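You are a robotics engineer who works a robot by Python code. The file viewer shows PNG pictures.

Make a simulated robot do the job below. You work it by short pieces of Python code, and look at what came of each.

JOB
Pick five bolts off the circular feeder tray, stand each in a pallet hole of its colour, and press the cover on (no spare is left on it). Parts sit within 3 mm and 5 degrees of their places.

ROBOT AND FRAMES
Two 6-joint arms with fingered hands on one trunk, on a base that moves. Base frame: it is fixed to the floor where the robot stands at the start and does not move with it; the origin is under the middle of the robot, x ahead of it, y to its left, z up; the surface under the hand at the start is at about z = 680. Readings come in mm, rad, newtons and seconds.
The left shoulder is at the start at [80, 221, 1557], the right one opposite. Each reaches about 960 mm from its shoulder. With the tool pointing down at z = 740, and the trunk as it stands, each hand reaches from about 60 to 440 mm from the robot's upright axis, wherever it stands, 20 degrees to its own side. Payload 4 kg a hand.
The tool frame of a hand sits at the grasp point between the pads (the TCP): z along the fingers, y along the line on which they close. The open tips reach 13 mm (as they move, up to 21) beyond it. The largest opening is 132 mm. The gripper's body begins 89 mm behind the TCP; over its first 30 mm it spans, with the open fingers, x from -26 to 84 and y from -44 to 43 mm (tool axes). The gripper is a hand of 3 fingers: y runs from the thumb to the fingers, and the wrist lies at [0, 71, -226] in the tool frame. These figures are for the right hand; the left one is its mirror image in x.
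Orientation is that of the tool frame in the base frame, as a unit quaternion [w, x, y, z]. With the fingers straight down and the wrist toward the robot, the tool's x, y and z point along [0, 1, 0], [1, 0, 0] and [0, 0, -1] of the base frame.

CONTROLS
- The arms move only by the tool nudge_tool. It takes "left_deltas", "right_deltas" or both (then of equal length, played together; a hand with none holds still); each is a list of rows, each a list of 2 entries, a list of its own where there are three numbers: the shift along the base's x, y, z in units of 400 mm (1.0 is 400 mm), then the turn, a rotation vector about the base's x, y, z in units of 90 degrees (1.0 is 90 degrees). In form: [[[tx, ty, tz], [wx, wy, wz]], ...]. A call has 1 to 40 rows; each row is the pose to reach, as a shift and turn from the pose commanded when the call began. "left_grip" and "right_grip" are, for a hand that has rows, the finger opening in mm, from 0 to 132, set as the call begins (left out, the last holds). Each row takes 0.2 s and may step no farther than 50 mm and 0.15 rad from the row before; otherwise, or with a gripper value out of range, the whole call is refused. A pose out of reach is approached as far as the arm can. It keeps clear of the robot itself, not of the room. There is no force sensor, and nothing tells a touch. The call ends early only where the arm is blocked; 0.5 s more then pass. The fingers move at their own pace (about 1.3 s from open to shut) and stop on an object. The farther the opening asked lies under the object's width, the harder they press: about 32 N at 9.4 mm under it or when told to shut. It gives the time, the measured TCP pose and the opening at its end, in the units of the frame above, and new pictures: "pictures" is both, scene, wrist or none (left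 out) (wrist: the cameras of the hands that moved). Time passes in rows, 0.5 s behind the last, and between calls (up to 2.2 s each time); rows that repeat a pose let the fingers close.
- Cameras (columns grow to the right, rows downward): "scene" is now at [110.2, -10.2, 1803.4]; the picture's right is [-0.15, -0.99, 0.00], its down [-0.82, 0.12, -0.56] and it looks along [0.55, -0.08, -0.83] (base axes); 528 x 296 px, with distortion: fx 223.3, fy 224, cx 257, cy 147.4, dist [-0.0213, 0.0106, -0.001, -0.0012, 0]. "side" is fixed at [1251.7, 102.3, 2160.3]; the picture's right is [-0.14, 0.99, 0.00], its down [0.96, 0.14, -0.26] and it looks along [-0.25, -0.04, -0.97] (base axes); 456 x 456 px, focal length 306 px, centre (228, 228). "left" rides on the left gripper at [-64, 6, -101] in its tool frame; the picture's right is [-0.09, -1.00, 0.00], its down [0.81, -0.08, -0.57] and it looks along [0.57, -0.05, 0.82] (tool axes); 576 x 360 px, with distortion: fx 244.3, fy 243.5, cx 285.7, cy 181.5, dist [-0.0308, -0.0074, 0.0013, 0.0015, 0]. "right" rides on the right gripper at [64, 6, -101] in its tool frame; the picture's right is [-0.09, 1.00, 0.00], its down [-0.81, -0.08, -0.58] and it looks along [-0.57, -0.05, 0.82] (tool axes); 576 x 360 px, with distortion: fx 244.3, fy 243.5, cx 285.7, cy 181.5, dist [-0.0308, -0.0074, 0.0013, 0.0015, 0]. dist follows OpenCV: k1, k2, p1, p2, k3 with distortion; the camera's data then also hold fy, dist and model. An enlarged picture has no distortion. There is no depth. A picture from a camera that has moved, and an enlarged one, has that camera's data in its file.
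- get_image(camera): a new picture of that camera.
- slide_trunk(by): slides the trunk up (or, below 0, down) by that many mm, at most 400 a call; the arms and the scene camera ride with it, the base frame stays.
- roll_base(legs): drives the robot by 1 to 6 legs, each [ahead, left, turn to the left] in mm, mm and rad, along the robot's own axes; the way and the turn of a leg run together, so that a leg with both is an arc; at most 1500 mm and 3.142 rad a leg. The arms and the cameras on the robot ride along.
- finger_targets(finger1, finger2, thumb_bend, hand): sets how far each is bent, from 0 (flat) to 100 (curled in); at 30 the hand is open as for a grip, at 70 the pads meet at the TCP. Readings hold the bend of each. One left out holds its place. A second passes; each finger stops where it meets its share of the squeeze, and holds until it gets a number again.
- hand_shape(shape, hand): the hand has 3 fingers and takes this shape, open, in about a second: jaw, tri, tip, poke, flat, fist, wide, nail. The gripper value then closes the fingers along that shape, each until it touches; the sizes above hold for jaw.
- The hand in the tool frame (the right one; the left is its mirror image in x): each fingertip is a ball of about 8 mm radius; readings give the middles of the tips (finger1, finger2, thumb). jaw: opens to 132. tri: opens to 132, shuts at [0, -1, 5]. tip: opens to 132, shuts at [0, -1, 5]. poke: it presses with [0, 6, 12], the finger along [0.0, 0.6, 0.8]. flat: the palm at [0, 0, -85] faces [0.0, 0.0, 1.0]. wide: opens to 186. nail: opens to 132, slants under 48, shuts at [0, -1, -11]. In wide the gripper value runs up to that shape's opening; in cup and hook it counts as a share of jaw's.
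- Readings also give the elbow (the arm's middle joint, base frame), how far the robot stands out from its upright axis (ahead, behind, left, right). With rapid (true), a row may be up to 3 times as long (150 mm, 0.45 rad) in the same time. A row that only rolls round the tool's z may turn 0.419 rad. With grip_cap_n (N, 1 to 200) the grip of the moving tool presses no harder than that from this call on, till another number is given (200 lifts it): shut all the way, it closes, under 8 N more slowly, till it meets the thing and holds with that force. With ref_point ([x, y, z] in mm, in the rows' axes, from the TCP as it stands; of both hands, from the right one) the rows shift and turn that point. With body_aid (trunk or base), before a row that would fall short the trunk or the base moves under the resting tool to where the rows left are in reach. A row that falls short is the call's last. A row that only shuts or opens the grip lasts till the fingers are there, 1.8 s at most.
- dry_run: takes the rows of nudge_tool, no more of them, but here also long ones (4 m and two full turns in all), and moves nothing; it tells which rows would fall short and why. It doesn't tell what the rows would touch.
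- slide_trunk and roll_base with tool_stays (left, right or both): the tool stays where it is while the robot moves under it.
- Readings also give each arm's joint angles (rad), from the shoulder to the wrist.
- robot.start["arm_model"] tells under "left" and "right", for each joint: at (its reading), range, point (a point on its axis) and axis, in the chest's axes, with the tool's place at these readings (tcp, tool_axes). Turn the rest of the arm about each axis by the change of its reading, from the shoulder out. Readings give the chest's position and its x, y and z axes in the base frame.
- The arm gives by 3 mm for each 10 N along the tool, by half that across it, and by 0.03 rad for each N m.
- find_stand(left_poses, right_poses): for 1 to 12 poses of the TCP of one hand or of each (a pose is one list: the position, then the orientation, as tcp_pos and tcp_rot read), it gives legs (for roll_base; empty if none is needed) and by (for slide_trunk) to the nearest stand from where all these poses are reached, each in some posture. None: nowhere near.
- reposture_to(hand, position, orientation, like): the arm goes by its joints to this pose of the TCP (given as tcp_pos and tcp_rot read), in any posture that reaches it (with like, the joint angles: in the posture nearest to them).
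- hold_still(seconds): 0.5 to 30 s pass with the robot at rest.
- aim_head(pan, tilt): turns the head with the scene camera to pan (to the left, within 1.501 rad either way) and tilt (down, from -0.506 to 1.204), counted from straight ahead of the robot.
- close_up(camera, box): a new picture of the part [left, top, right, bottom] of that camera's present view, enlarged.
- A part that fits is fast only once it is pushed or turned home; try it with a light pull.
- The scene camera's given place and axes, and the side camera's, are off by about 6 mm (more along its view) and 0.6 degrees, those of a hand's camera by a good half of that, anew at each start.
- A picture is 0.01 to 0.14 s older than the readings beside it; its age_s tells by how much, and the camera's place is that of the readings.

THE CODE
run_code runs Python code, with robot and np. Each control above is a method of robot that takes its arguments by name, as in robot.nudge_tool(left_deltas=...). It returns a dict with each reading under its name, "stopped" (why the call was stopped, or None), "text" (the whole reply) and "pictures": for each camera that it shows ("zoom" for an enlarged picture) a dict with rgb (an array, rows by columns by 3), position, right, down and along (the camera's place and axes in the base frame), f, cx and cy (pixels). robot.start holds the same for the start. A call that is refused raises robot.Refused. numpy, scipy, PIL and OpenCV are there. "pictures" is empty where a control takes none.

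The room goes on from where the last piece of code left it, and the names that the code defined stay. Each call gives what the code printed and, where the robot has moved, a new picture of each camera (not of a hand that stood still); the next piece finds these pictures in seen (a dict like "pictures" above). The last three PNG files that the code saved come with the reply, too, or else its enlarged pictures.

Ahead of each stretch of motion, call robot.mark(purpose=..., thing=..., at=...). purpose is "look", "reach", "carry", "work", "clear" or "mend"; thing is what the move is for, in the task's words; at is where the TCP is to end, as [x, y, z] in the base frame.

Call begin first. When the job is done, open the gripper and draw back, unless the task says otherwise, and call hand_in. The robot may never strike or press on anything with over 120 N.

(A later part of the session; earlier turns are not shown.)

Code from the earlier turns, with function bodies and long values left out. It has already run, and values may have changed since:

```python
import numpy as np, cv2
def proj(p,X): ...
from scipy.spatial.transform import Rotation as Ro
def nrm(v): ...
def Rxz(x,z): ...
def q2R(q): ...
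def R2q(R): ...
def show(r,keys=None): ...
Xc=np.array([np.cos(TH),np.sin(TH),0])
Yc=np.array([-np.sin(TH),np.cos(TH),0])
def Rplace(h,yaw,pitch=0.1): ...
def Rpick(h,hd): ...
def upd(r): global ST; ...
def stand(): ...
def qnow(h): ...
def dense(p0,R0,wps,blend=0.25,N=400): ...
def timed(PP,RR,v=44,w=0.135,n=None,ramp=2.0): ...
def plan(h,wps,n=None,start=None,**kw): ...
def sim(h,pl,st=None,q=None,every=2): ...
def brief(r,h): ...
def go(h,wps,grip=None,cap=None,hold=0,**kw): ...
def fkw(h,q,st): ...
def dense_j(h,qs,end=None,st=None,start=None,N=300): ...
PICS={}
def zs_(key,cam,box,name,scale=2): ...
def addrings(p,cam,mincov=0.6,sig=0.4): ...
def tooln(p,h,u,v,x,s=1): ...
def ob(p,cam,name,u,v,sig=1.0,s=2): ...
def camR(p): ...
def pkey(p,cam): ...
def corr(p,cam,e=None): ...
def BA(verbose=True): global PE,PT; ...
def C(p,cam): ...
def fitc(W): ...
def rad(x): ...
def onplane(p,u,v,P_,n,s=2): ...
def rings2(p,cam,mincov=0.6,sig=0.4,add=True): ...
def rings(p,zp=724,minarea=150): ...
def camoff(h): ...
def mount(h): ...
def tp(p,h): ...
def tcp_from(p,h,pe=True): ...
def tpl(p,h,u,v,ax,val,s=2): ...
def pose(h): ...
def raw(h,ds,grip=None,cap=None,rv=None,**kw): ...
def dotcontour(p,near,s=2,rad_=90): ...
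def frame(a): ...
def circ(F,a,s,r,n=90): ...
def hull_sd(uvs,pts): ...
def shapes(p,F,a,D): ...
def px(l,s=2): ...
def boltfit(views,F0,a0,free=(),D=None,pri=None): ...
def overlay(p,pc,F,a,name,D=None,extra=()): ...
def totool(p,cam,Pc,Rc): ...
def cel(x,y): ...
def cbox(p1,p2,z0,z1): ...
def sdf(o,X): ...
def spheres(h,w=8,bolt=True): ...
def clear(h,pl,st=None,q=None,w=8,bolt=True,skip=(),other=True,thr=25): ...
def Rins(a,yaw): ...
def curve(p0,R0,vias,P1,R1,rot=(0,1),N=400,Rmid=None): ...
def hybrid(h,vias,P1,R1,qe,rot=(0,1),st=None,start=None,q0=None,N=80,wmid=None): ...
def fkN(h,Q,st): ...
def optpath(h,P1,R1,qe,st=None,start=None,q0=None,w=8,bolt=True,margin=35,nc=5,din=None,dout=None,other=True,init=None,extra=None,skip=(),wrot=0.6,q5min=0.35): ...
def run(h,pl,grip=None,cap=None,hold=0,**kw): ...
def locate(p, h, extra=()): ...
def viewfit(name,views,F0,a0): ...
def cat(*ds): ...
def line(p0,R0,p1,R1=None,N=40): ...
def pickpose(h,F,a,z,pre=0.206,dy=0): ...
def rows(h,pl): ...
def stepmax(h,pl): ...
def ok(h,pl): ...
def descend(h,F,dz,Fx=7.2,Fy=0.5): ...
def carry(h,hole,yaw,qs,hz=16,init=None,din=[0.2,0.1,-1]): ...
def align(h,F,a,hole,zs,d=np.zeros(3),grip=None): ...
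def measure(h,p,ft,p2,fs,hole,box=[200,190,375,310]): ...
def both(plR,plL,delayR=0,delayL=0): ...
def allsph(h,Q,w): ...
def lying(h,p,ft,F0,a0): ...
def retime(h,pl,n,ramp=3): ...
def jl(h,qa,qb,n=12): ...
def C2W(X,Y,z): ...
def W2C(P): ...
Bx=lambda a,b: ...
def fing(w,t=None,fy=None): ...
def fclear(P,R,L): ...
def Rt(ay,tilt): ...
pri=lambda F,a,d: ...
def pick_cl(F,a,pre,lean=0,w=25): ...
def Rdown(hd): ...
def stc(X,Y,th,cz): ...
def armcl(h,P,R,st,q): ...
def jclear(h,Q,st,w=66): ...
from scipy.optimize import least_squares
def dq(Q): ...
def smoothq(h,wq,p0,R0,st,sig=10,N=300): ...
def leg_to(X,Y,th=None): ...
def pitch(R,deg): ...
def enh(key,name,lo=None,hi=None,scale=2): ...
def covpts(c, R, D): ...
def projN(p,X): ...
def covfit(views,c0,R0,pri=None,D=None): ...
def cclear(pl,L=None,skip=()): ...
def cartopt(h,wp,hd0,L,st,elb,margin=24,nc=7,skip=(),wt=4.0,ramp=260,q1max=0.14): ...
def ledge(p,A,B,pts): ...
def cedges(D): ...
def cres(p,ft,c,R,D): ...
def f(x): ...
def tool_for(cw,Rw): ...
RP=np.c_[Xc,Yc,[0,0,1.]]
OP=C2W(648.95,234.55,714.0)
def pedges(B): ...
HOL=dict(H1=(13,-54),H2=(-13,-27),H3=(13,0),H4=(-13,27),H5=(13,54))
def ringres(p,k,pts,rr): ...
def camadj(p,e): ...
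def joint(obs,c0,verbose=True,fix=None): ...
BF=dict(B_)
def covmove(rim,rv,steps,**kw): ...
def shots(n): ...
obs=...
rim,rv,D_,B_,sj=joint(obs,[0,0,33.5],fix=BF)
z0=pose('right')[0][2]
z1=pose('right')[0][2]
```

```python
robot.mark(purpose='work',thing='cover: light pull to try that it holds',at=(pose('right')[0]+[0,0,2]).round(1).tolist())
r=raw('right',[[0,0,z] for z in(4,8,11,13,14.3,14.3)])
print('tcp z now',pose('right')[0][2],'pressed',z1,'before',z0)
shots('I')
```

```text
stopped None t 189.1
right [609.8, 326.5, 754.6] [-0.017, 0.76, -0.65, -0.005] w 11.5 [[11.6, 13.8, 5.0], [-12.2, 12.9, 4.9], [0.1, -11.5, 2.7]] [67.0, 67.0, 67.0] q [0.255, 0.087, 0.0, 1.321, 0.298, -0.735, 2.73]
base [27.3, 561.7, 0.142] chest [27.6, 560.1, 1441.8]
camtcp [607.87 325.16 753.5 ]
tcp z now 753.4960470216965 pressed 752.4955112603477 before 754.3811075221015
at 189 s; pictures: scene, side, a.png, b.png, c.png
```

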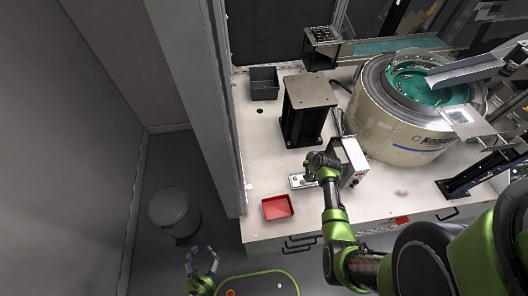

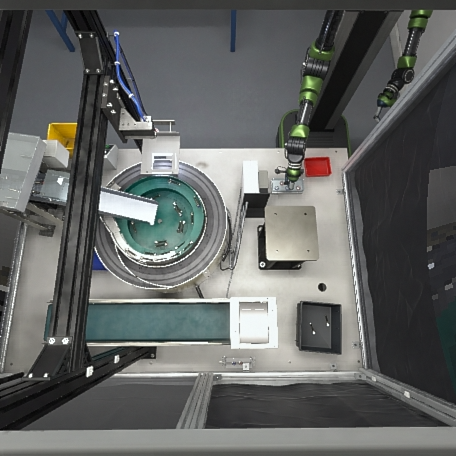

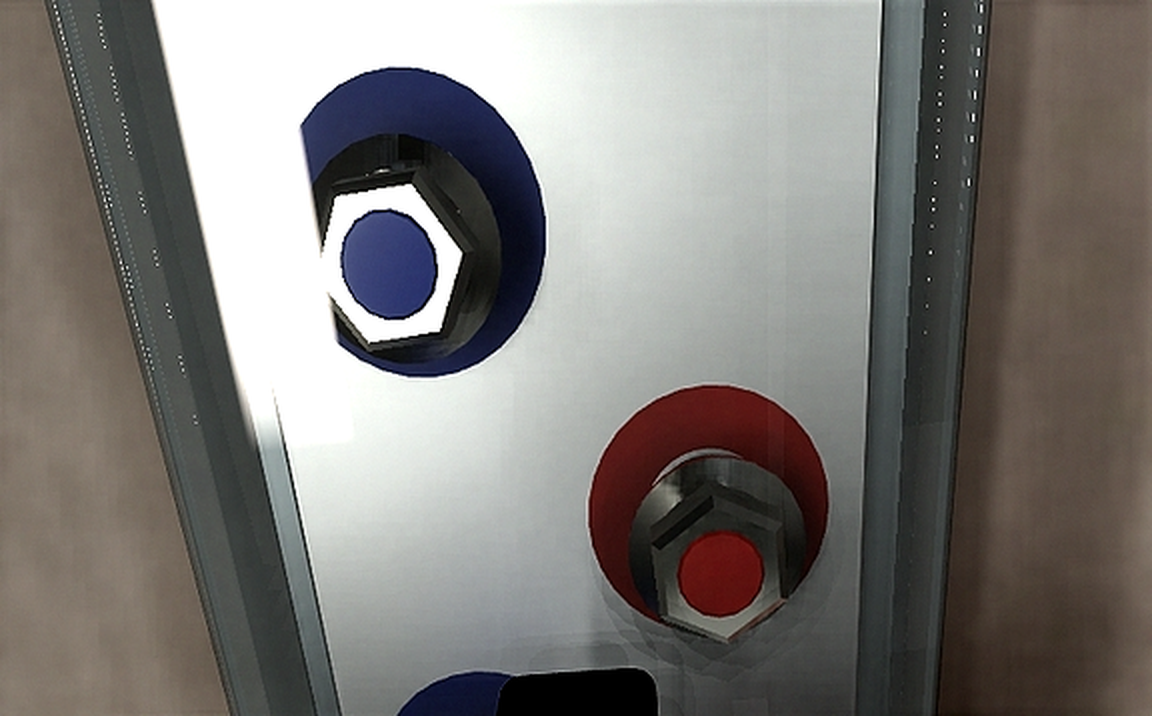

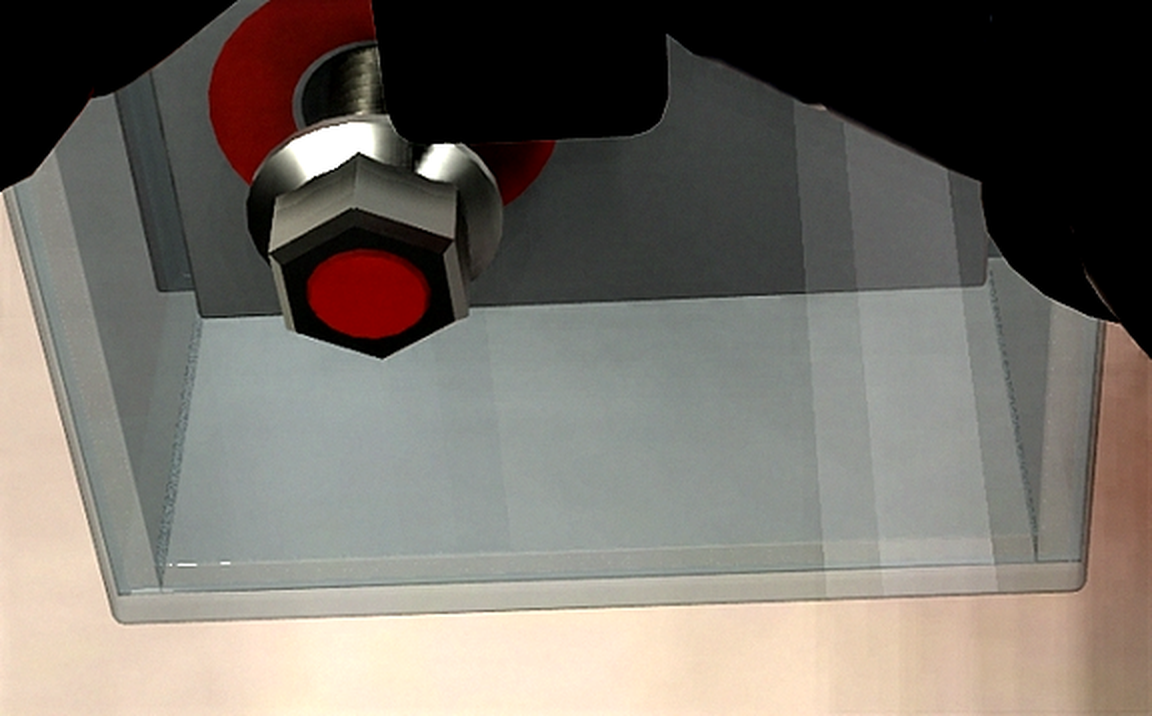

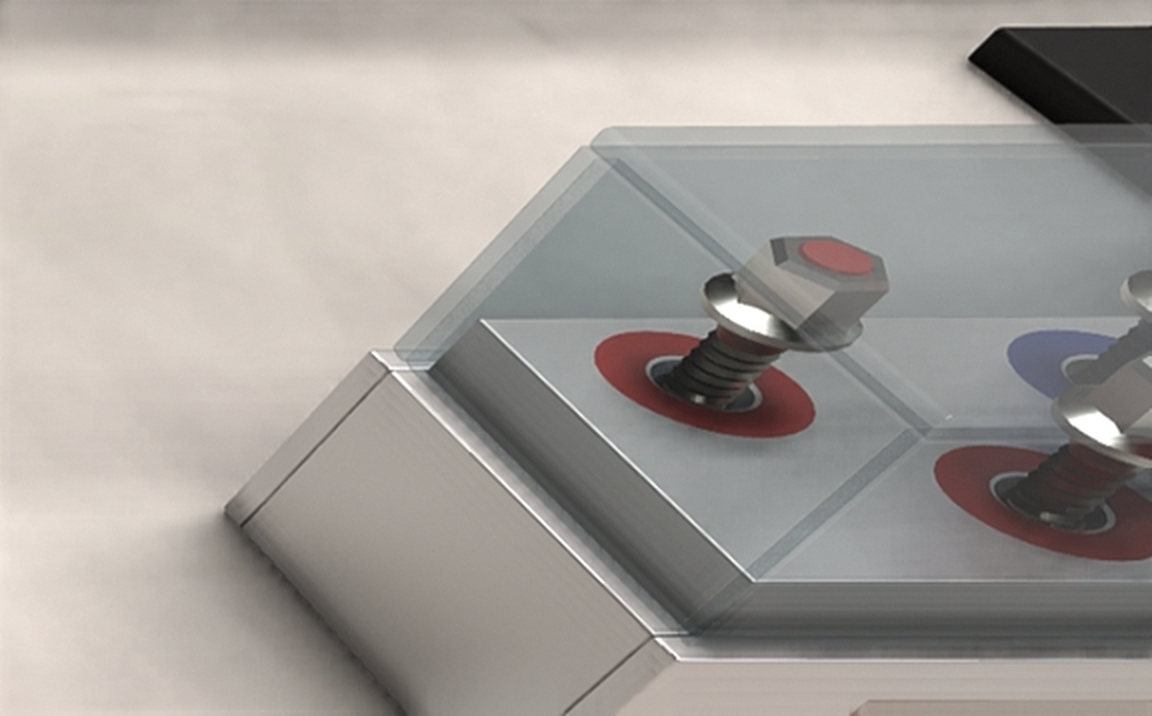

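```python
def cen(p,uv):
    c=dotcontour(p,uv);(x,y),(a,b),_=cv2.fitEllipse(c.astype(np.float32));return np.array([x,y])
marks=dict(G=dict(a=[(371,256),(703,567)],b=[(340,280)],ca=[(864,2),(843,713),(329,713)],cb=[(176,305),(957,277)]),
           H=dict(a=[(391,259),(726,575)],b=[(367,306)],ca=[(891,2),(865,713),(343,713)],cb=[(203,328),(991,302)]),
           I=dict(a=[(389,264),(721,574)],b=[(369,294)],ca=[(883,2),(857,713),(342,713)],cb=[(201,318),(986,286)]))
DOT=[RP@[*HOL[k],17.6]+OP for k in('H1','H2','H5')];PE_=pedges(BF);out={}
for n,m in marks.items():
    pa=PICS[n+'a'];pb=PICS[n+'b'];uv=[cen(pa,m['a'][0]),cen(pa,m['a'][1]),cen(pb,m['b'][0])]
    ta=tp(pa,'right');tb=tp(pb,'right');P_,R_=tcp_from(pa,'right',False)
    def cam(t,x):
        R=Ro.from_rotvec(x[3:6]/100).as_matrix()@R_;q=dict(t);q['position']=x[:3]+R@t['position']
        for k in('right','down','along'):q[k]=R@t[k]
        return q
    def f(x):
        A=cam(ta,x);B=cam(tb,x)
        return np.r_[proj(A,DOT[0])-uv[0],proj(A,DOT[1])-uv[1],proj(B,DOT[2])-uv[2],ledge(A,*PE_['b_xm'],m['ca'][:2]),ledge(A,*PE_['b_xp'],m['ca'][2:]),
          proj(B,RP@[BF['w']/2-.2,BF['l']/2-.2,0]+OP)-px(m['cb'])[0],proj(B,RP@[-BF['w']/2+.2,BF['l']/2-.2,0]+OP)-px(m['cb'])[1]]
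    s=least_squares(f,np.r_[P_,0,0,0]);out[n]=(s.x[:3],Ro.from_rotvec(s.x[3:]/100)*Ro.from_matrix(R_));print(n,W2C(s.x[:3]),np.sqrt((s.fun**2).mean()).round(2),np.sqrt(np.diag(np.linalg.inv(s.jac.T@s.jac)))[:3]*0.3)
for n in 'HI':print(n,'vs G',W2C(out[n][0]-out['G'][0]),np.degrees(RP.T@(out[n][1]*out['G'][1].inv()).as_rotvec()))
```

```text
G [648.65 234.7  756.14] 1.01 [0.05 0.04 0.09]
H [650.39 234.59 753.98] 1.07 [0.04 0.04 0.09]
I [650.36 234.14 755.31] 1.11 [0.04 0.04 0.09]
H vs G [ 1.75 -0.11 -2.16] [-0.15 -0.41 -0.1 ]
I vs G [ 1.72 -0.56 -0.83] [ 0.08  0.1  -0.22]
at 189 s; pictures: none, as the robot has not moved
```

```python
r=raw('right',[[0,0,0.8],[0,0,1.5]])
print('tcp z now',pose('right')[0][2])
zs_('Jc','left',[516,60,576,115],'c.png');zs_('Jd','side',[269,166,307,204],'a.png');enh('Jd','a.png',90,230)
```

```text
stopped None t 189.6
right [608.2, 324.6, 757.9] [-0.018, 0.759, -0.65, -0.004] w 11.5 [[11.6, 13.8, 5.0], [-12.0, 14.0, 5.0], [0.1, -11.5, 2.7]] [67.0, 67.0, 67.0] q [0.257, 0.084, 0.0, 1.333, 0.298, -0.74, 2.731]
base [27.2, 561.7, 0.142] chest [25.6, 560.9, 1442.4]
camtcp [608.21 324.31 756.68]
tcp z now 756.6833154792932
at 190 s; pictures: scene, right, side, c.png, a.png
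```

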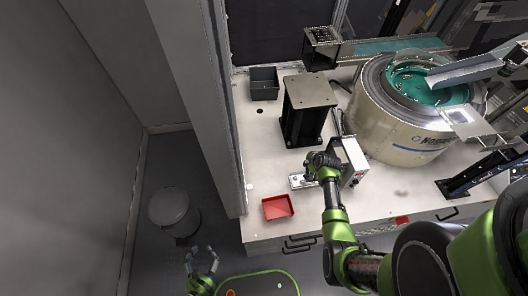

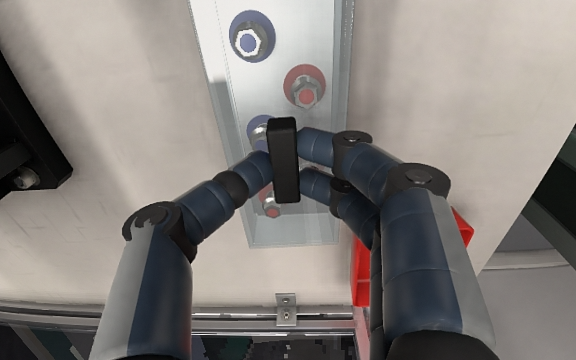

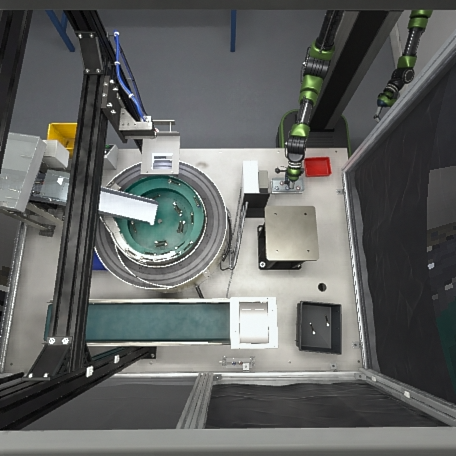

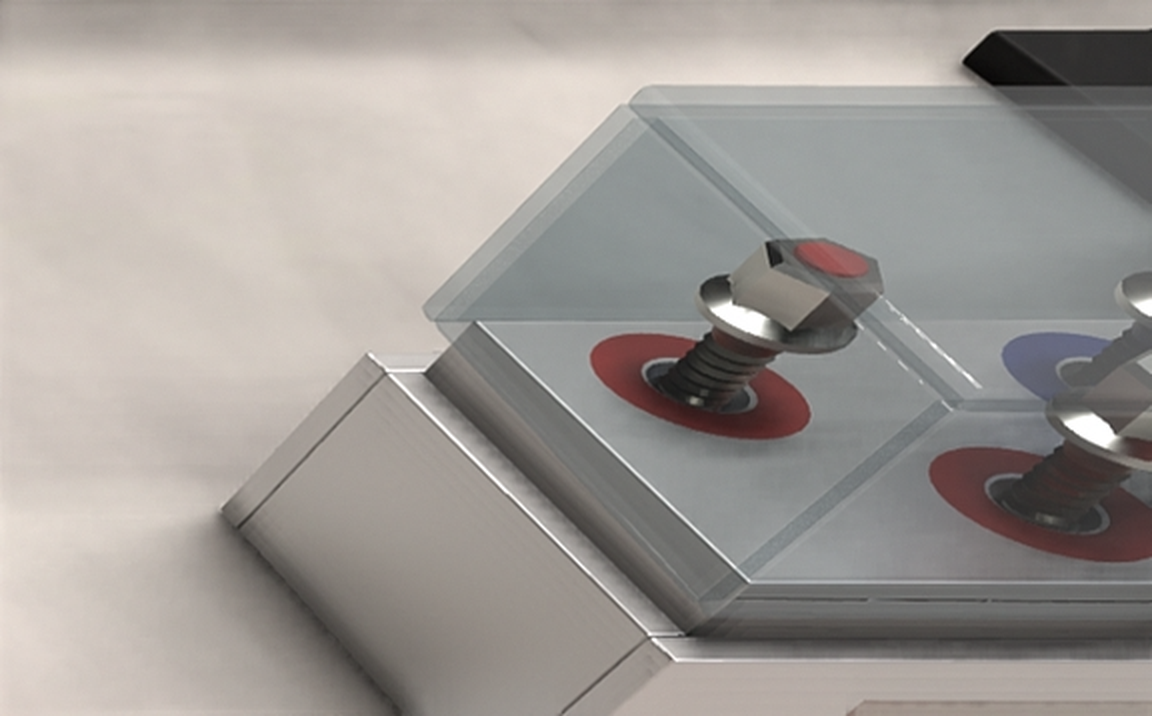

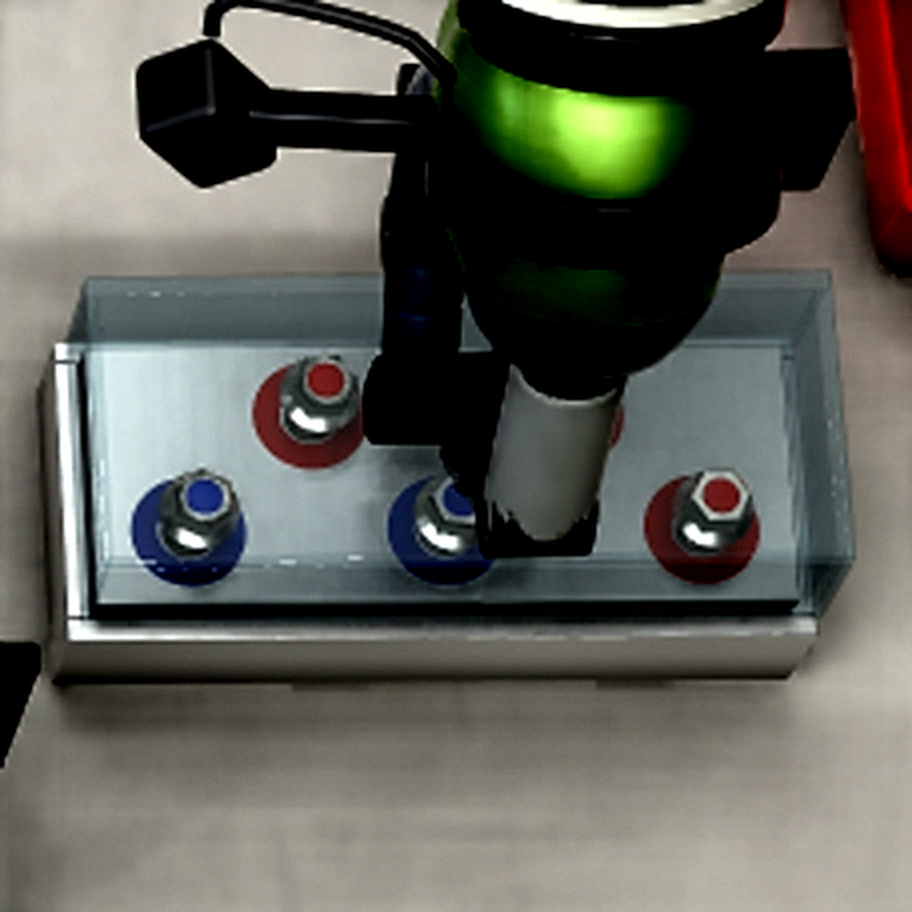

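```python
shots('K')
```

```text
at 190 s; pictures: a.png, b.png, c.png
```

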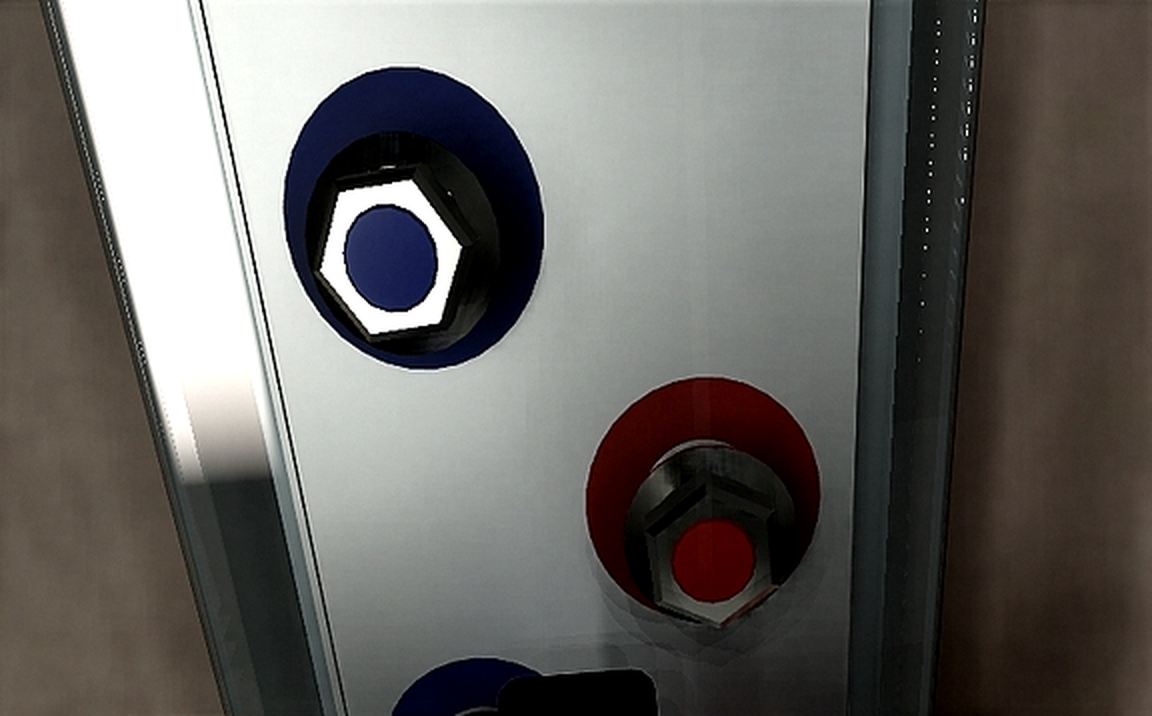

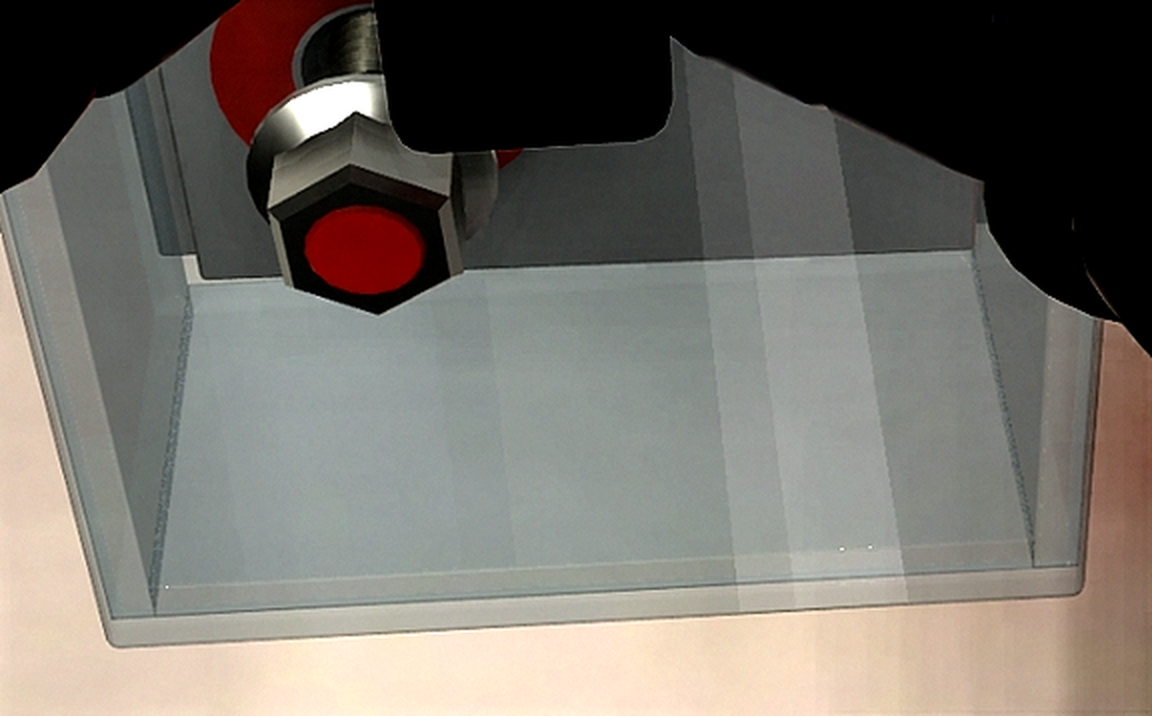

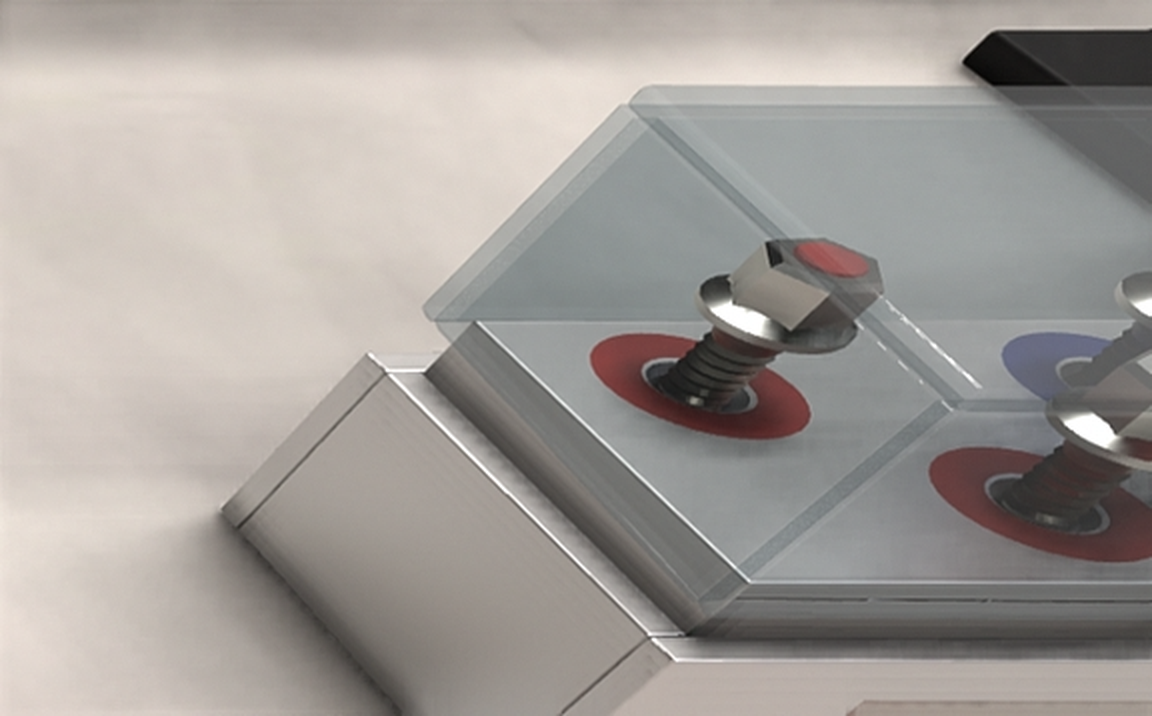

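```python
obs=dict(
Ka=dict(top_xp=[(46,2),(135,360),(227,713)],top_xm=[(988,2),(964,300),(932,713)],b_xp=[(200,2),(344,713)],ib_xp=[(190,2),(331,713)],b_xm=[(870,2),(847,690)],l_xm=[(913,2),(885,700)],l_xp=[(272,480),(322,713)],
  H1=[(283,205),(305,115),(350,78),(405,67),(475,88),(525,150),(544,230),(525,308),(425,369),(340,338)],H2=[(586,497),(602,432),(645,390),(708,377),(775,402),(810,450),(820,492),(808,545),(612,575)],H3=[(392,712),(420,678),(480,658),(535,668)]),
Kb=dict(b_yp=[(208,279),(600,264),(960,249)],b_xp=[(159,70),(201,272)],b_xm=[(976,215)],ib_yp=[(195,285),(275,281)],ib_xp=[(184,257),(190,282)],top_yp=[(120,647),(600,621),(1068,596)],top_xp=[(106,636)],top_xm=[(1105,330),(1084,582)],l_xp=[(127,95),(158,250)],l_yp=[(175,255)]),
Kc=dict(b_xm=[(760,583),(1140,583)],b_yp=[(478,324),(745,579)],l_xm=[(680,660),(1140,660)],l_yp=[(371,355),(668,655)],top_xp=[(650,86),(950,86)],body=[(430,301),(525,203),(615,110)],bot_yp=[(430,317)],cH5=[(700,385)]),
Jd=dict(top_xm=[(95,277),(370,274),(820,270)],top_yp=[(833,280),(855,550)],top_xp=[(125,574),(380,570),(840,563)],body=[(78,303),(837,590)],cH1=[(189,531)],cH2=[(309,414)],cH5=[(701,528)],l_xp=[(72,639),(810,632)],l_ym=[(55,352),(68,632)],b_xp=[(100,603),(790,599)]))
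rim,rv,D_,B_,sj=joint(obs,[0,0,28],fix=BF)
for sx in(-1,1):
    print([round(float(rim[2]+(Ro.from_rotvec(rv).apply([sx*30,sy*75,0]))[2]),1) for sy in(-1,1)])
```

```text
('Ka', 'top_xp') [-1.4  0.2 -0.3]
('Ka', 'top_xm') [-1.2  0.1  1.2]
('Ka', 'ib_xp') [0.9 3.5]
('Ka', 'l_xm') [ 0.3 -2.4]
('Ka', 'H2') [-0.3  1.   0.9 -0.5 -0.8 -0.7  0.1 -0.1 -0.7]
('Kb', 'l_xp') [-0.3  1. ]
('Jd', 'top_xp') [2.  1.4 0.4]
rim centre [ 0.4   0.52 -2.43] rot deg [ 0.63 -1.45 -0.03] sd [0.1  0.17 0.19] [0.15 0.19 0.05]
{'W': 65.0, 'L': 154.95, 'H': 31.49, 't': 2.74, 'tt': 2.35} {'w': 57.65, 'l': 147.76, 'lw': 67.54, 'll': 157.63, 'hz': 7.97, 'rr': 12.2} rms 0.75
{'left': array([ 4.39, -0.17,  0.98,  0.38,  0.22,  0.07]), 'right': array([ 1.25,  0.32,  2.67, -0.33,  0.3 , -0.33]), 'side': array([ 1.11, -0.49, -0.26,  0.26, -3.08, -0.16])}
[-4.0, -2.4]
[-2.5, -0.8]
at 190 s; pictures: none, as the robot has not moved
```

```python
robot.mark(purpose='mend',thing='cover: press it home again',at=(pose('right')[0]-[0,0,4.5]).round(1).tolist())
c=-0.5*Xc-0.45*Yc
r=raw('right',[c*f_+[0,0,-z] for z,f_ in((1.5,.6),(4,1),(7.5,1),(11.5,1),(15,1),(17.5,1),(17.5,1),(17.5,1))])
print('tcp z',pose('right')[0][2])
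shots('M')
```

```text
stopped None t 191.3
right [608.4, 325.4, 752.8] [-0.017, 0.76, -0.65, -0.002] w 12.6 [[11.6, 13.8, 5.0], [-11.8, 13.8, 4.2], [0.1, -11.5, 2.7]] [67.0, 67.0, 67.0] q [0.255, 0.098, 0.0, 1.295, 0.304, -0.717, 2.723]
base [27.2, 561.7, 0.142] chest [22.7, 561.9, 1442.3]
camtcp [608.9  323.09 751.19]
tcp z 751.192872578162
at 191 s; pictures: scene, right, side, a.png, b.png, c.png
```

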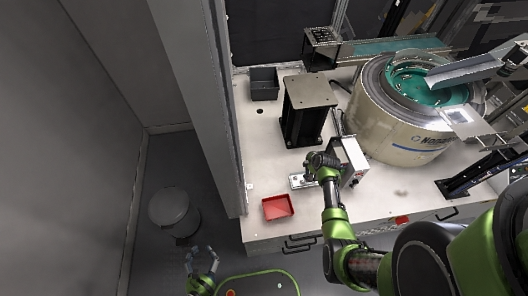

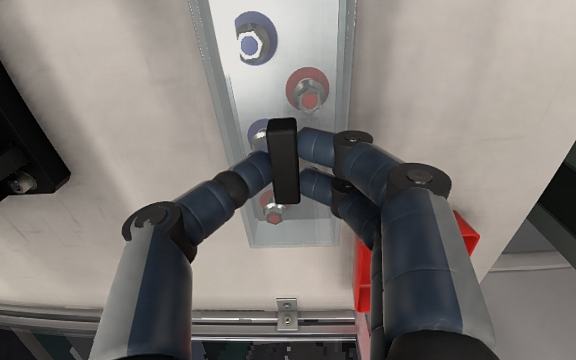

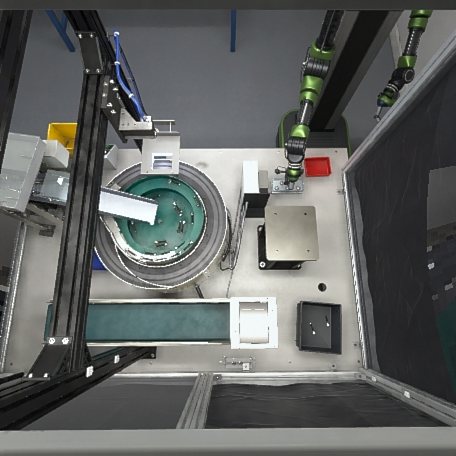

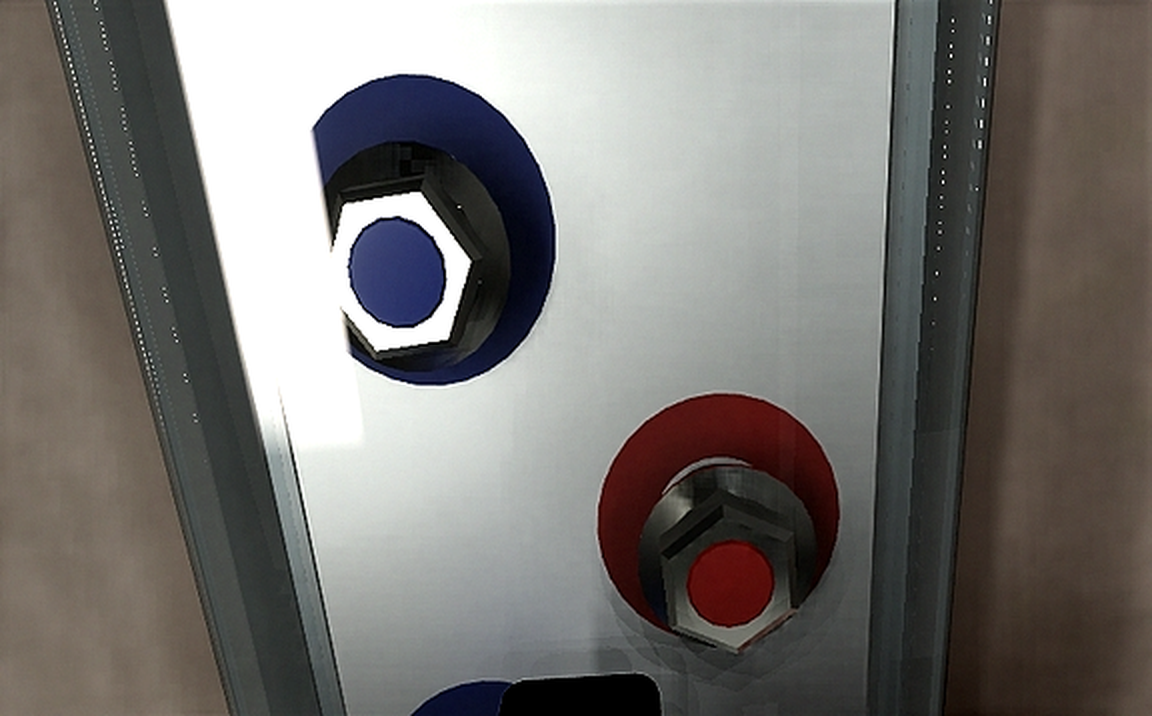

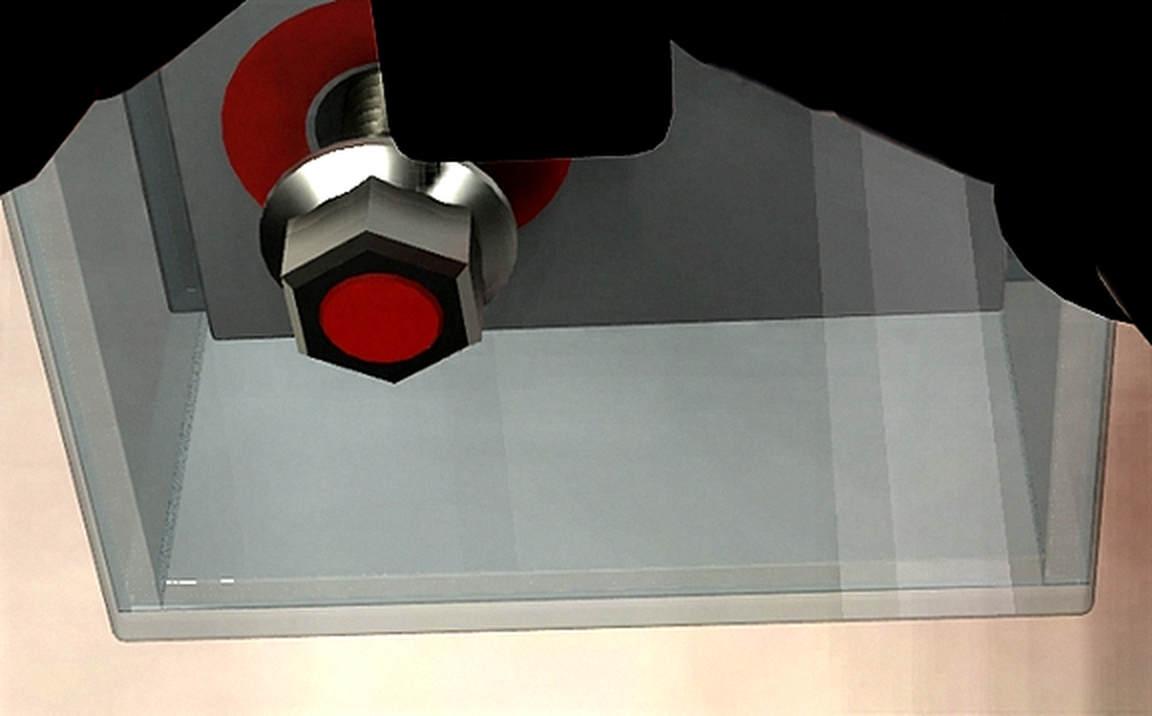

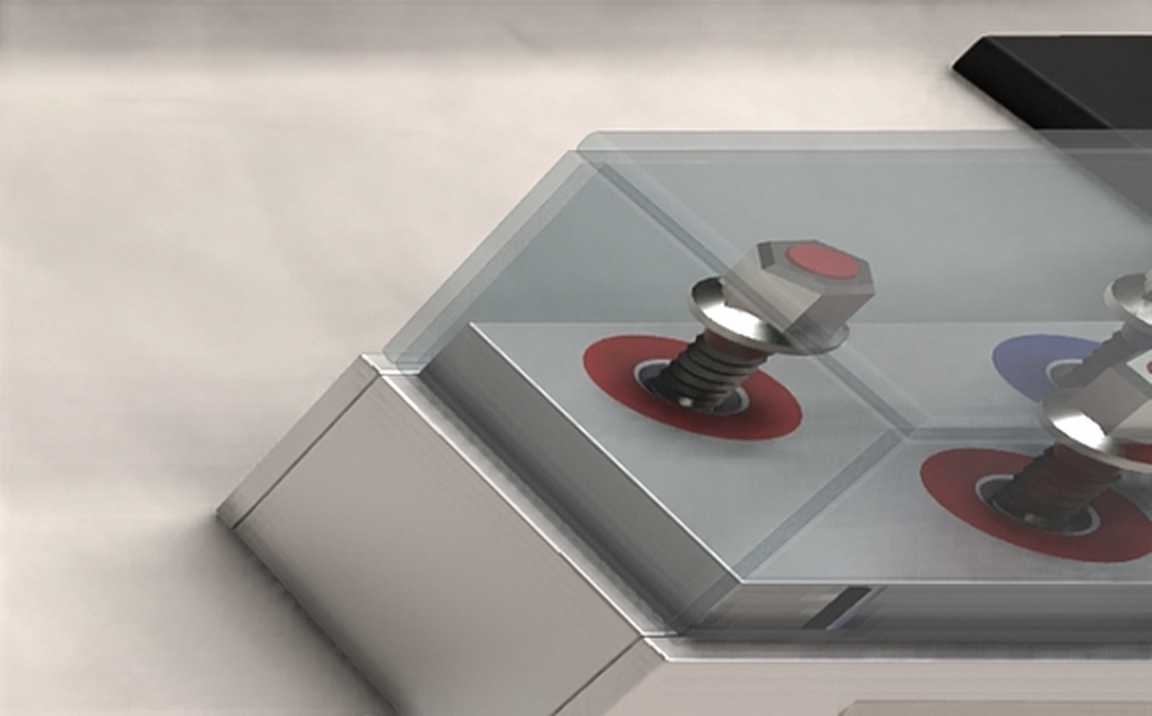

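```python
robot.mark(purpose='work',thing='cover: ease off and try it lightly',at=(pose('right')[0]+[0,0,2]).round(1).tolist())
r=raw('right',[[0,0,z] for z in(4,8,11,13,13.9,14.2)])
print('tcp z',pose('right')[0][2])
shots('N')
```

```text
stopped None t 192.7
right [607.6, 324.8, 754.9] [-0.017, 0.76, -0.65, -0.004] w 11.7 [[11.6, 13.8, 5.0], [-12.4, 13.9, 4.3], [0.1, -11.4, 2.9]] [67.0, 67.0, 67.0] q [0.258, 0.084, 0.0, 1.325, 0.302, -0.735, 2.724]
base [27.3, 561.7, 0.142] chest [27.2, 560.5, 1442.8]
camtcp [606.79 323.65 754.51]
tcp z 754.5148529018255
at 193 s; pictures: scene, side, a.png, b.png, c.png
```

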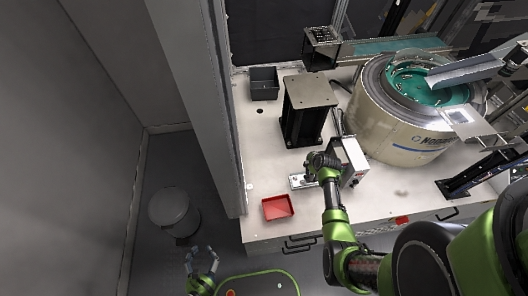

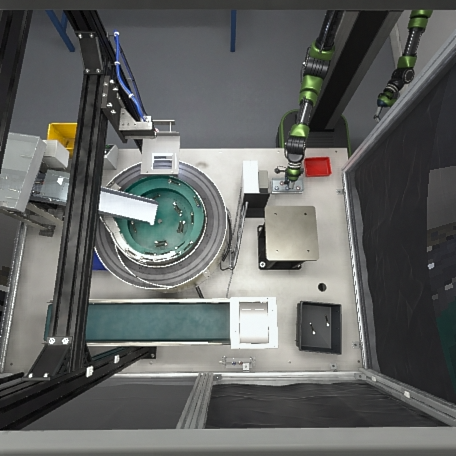

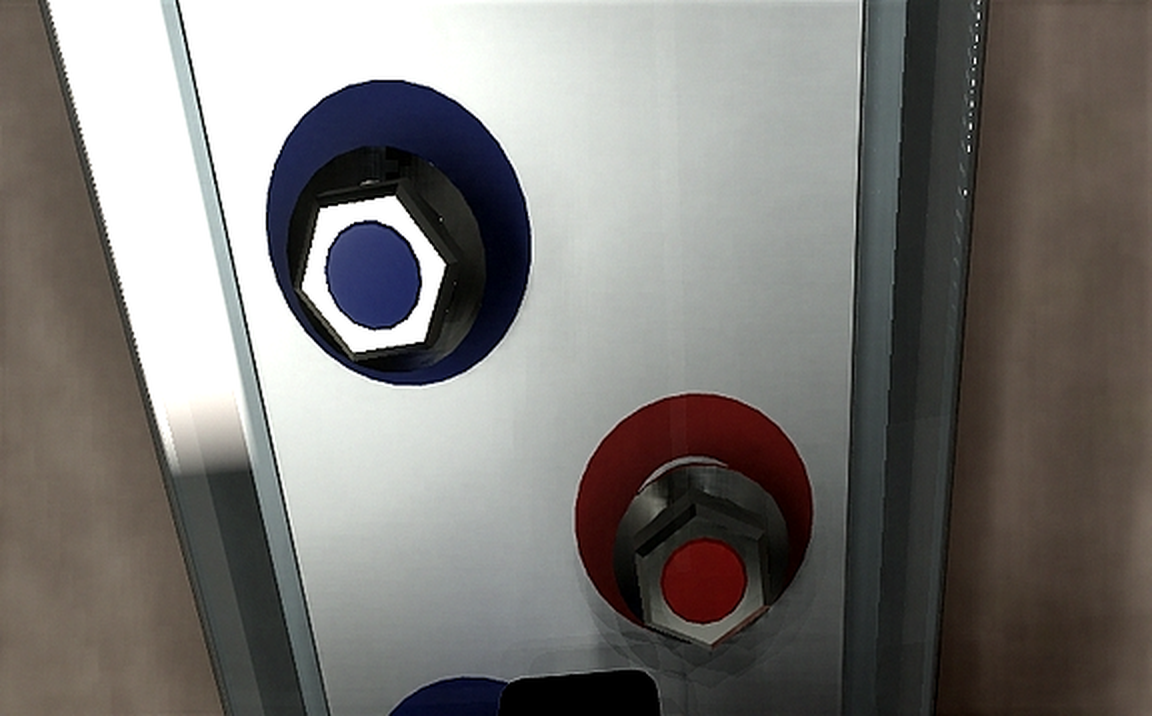

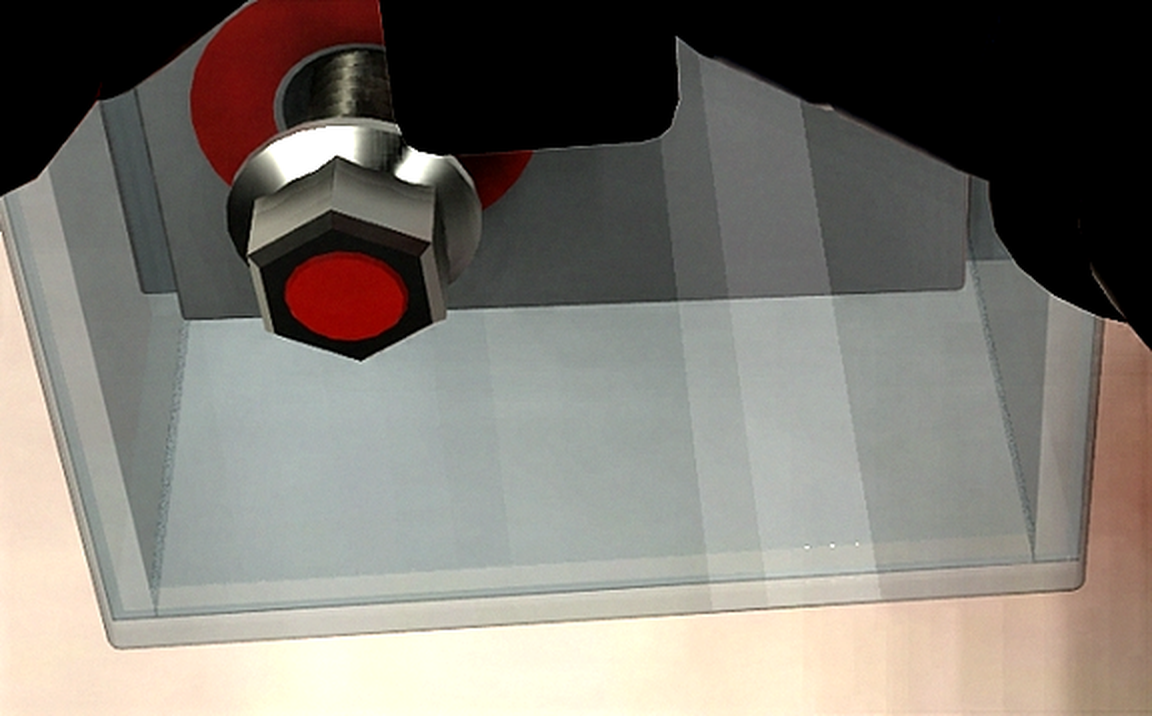

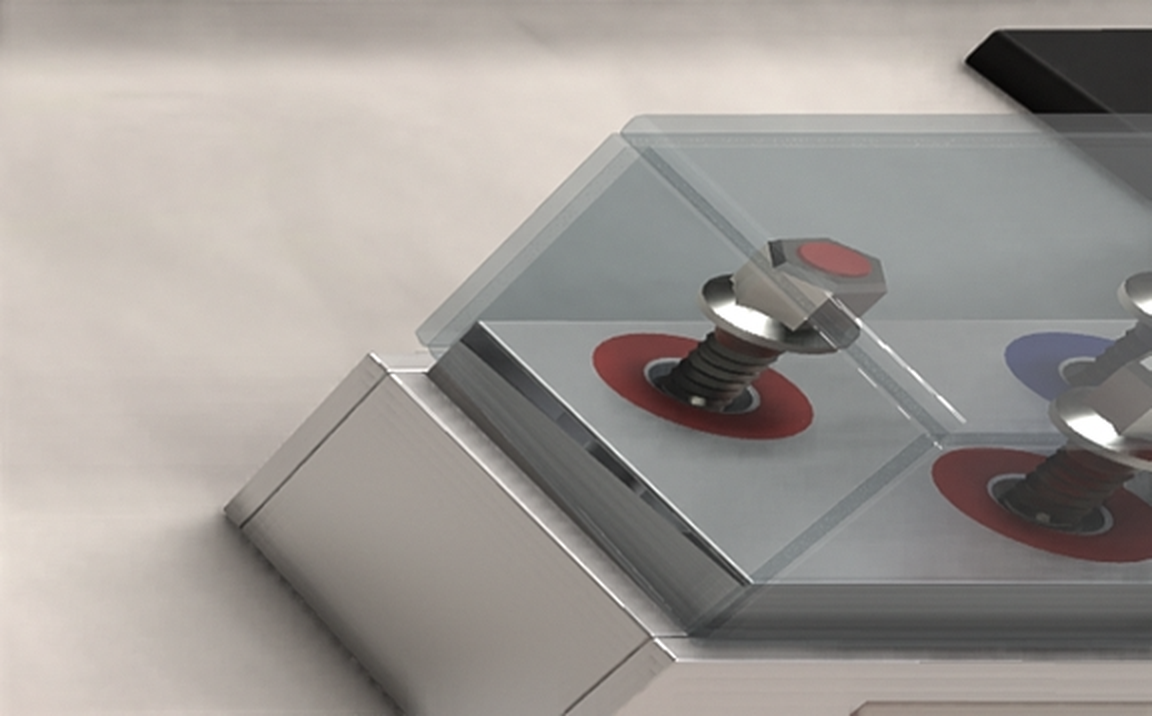

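```python
zs_('Nd','side',[269,166,307,204],'a.png');enh('Nd','a.png',90,230)
obs=dict(
Na=dict(top_xp=[(42,2),(132,360),(225,713)],top_xm=[(991,2),(966,300),(936,713)],b_xp=[(177,2),(328,713)],b_xm=[(863,2),(842,690)],l_xm=[(907,2),(882,700)],l_xp=[(250,480),(303,713)],
  H1=[(266,215),(288,125),(335,88),(387,79),(460,100),(510,160),(531,245),(512,322),(412,385),(325,352)],H2=[(575,515),(592,448),(635,405),(697,393),(765,418),(802,466),(813,510),(800,563),(602,593)],H3=[(390,712),(420,688),(470,677),(510,681)]),
Nb=dict(b_yp=[(192,320),(600,303),(950,289)],b_xp=[(135,90),(182,312)],b_xm=[(967,215)],top_yp=[(122,649),(600,620),(1068,591)],top_xp=[(107,638)],top_xm=[(1104,330),(1085,577)],l_xp=[(103,110),(141,288)],l_yp=[(160,293)]),
Nc=dict(b_xm=[(760,583),(1140,583)],b_yp=[(482,324),(747,579)],l_xm=[(680,660),(1140,660)],l_yp=[(375,355),(670,655)],top_xp=[(640,115),(950,114)],body=[(421,328),(515,232),(607,139)],bot_yp=[(421,343)],cH5=[(703,385)]))
rim,rv,D_,B_,sj=joint(obs,[0,0,25],fix=BF)
print(pose('right'))
```

```text
('Na', 'l_xm') [ 0.6 -2.8]
('Na', 'H2') [-0.3  0.8  1.  -0.6 -1.1 -0.7  0.3 -0.1 -0.6]
rim centre [-0.47 -0.27 -5.81] rot deg [ 0.22 -2.1  -0.14] sd [0.09 0.53 0.2 ] [0.15 0.18 0.05]
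{'W': 64.93, 'L': 154.63, 'H': 31.92, 't': 2.83, 'tt': 2.35} {'w': 57.67, 'l': 147.73, 'lw': 67.72, 'll': 157.6, 'hz': 7.97, 'rr': 12.18} rms 0.51
{'left': array([1.73, 0.84, 0.39, 0.46, 0.29, 0.13]), 'right': array([ 1.78,  0.16,  1.41, -0.44,  0.06, -0.4 ])}
(array([606.79, 323.65, 754.51]), array([[ 0.15, -0.99,  0.02],
       [-0.99, -0.15,  0.03],
       [-0.03, -0.02, -1.  ]]))
at 193 s; pictures: a.png
```

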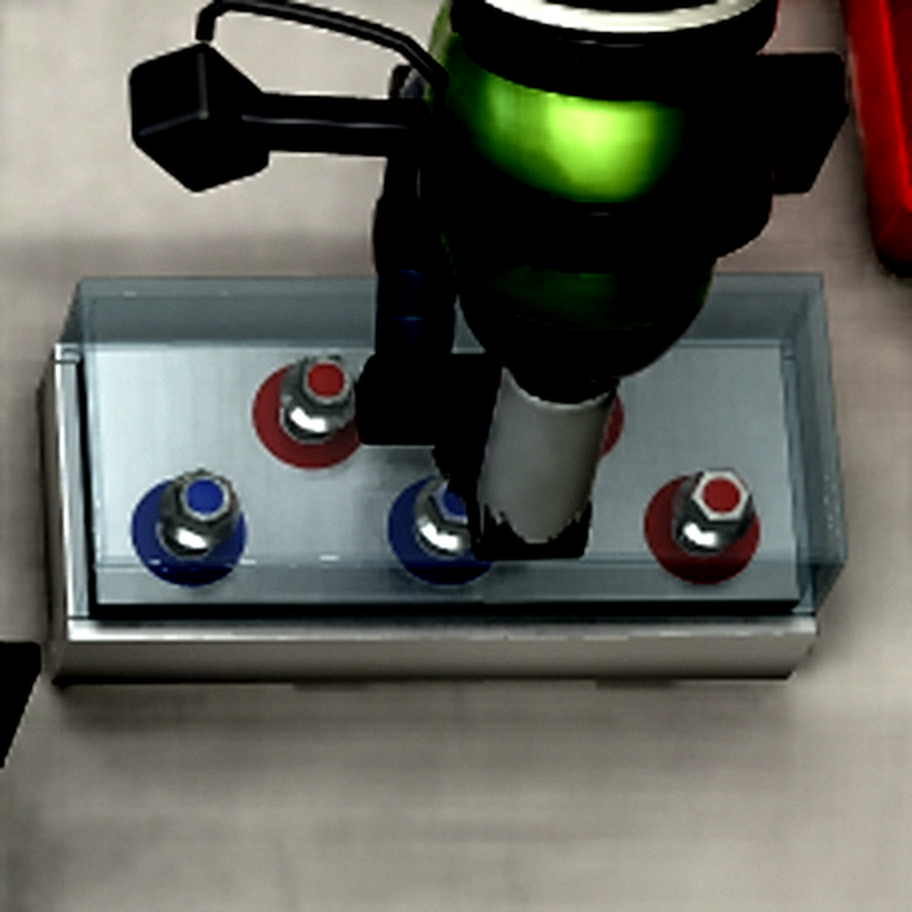

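```python
OP=OP+C2W(-0.9,0.6,0)
robot.mark(purpose='mend',thing='cover: lift it off and set it on afresh',at=(pose('right')[0]+[0,0,-2]).round(1).tolist())
r=covmove(rim,rv,[(-4.5,.6),(-1,1),(5,1),(12,1),(17,1),(17,1),(13,1),(7,1),(3.8,1),(3,1)])
shots('O')
```

```text
stopped None t 195.0
right [609.6, 325.3, 763.8] [-0.002, 0.76, -0.65, -0.016] w 11.7 [[11.6, 13.8, 5.0], [-12.4, 13.9, 4.3], [0.1, -11.4, 2.9]] [67.0, 67.0, 67.0] q [0.246, 0.103, 0.0, 1.337, 0.258, -0.798, 2.772]
base [27.3, 561.7, 0.142] chest [27.2, 560.4, 1442.8]
camtcp [607.75 325.18 763.83]
at 195 s; pictures: scene, right, side, a.png, b.png, c.png
```

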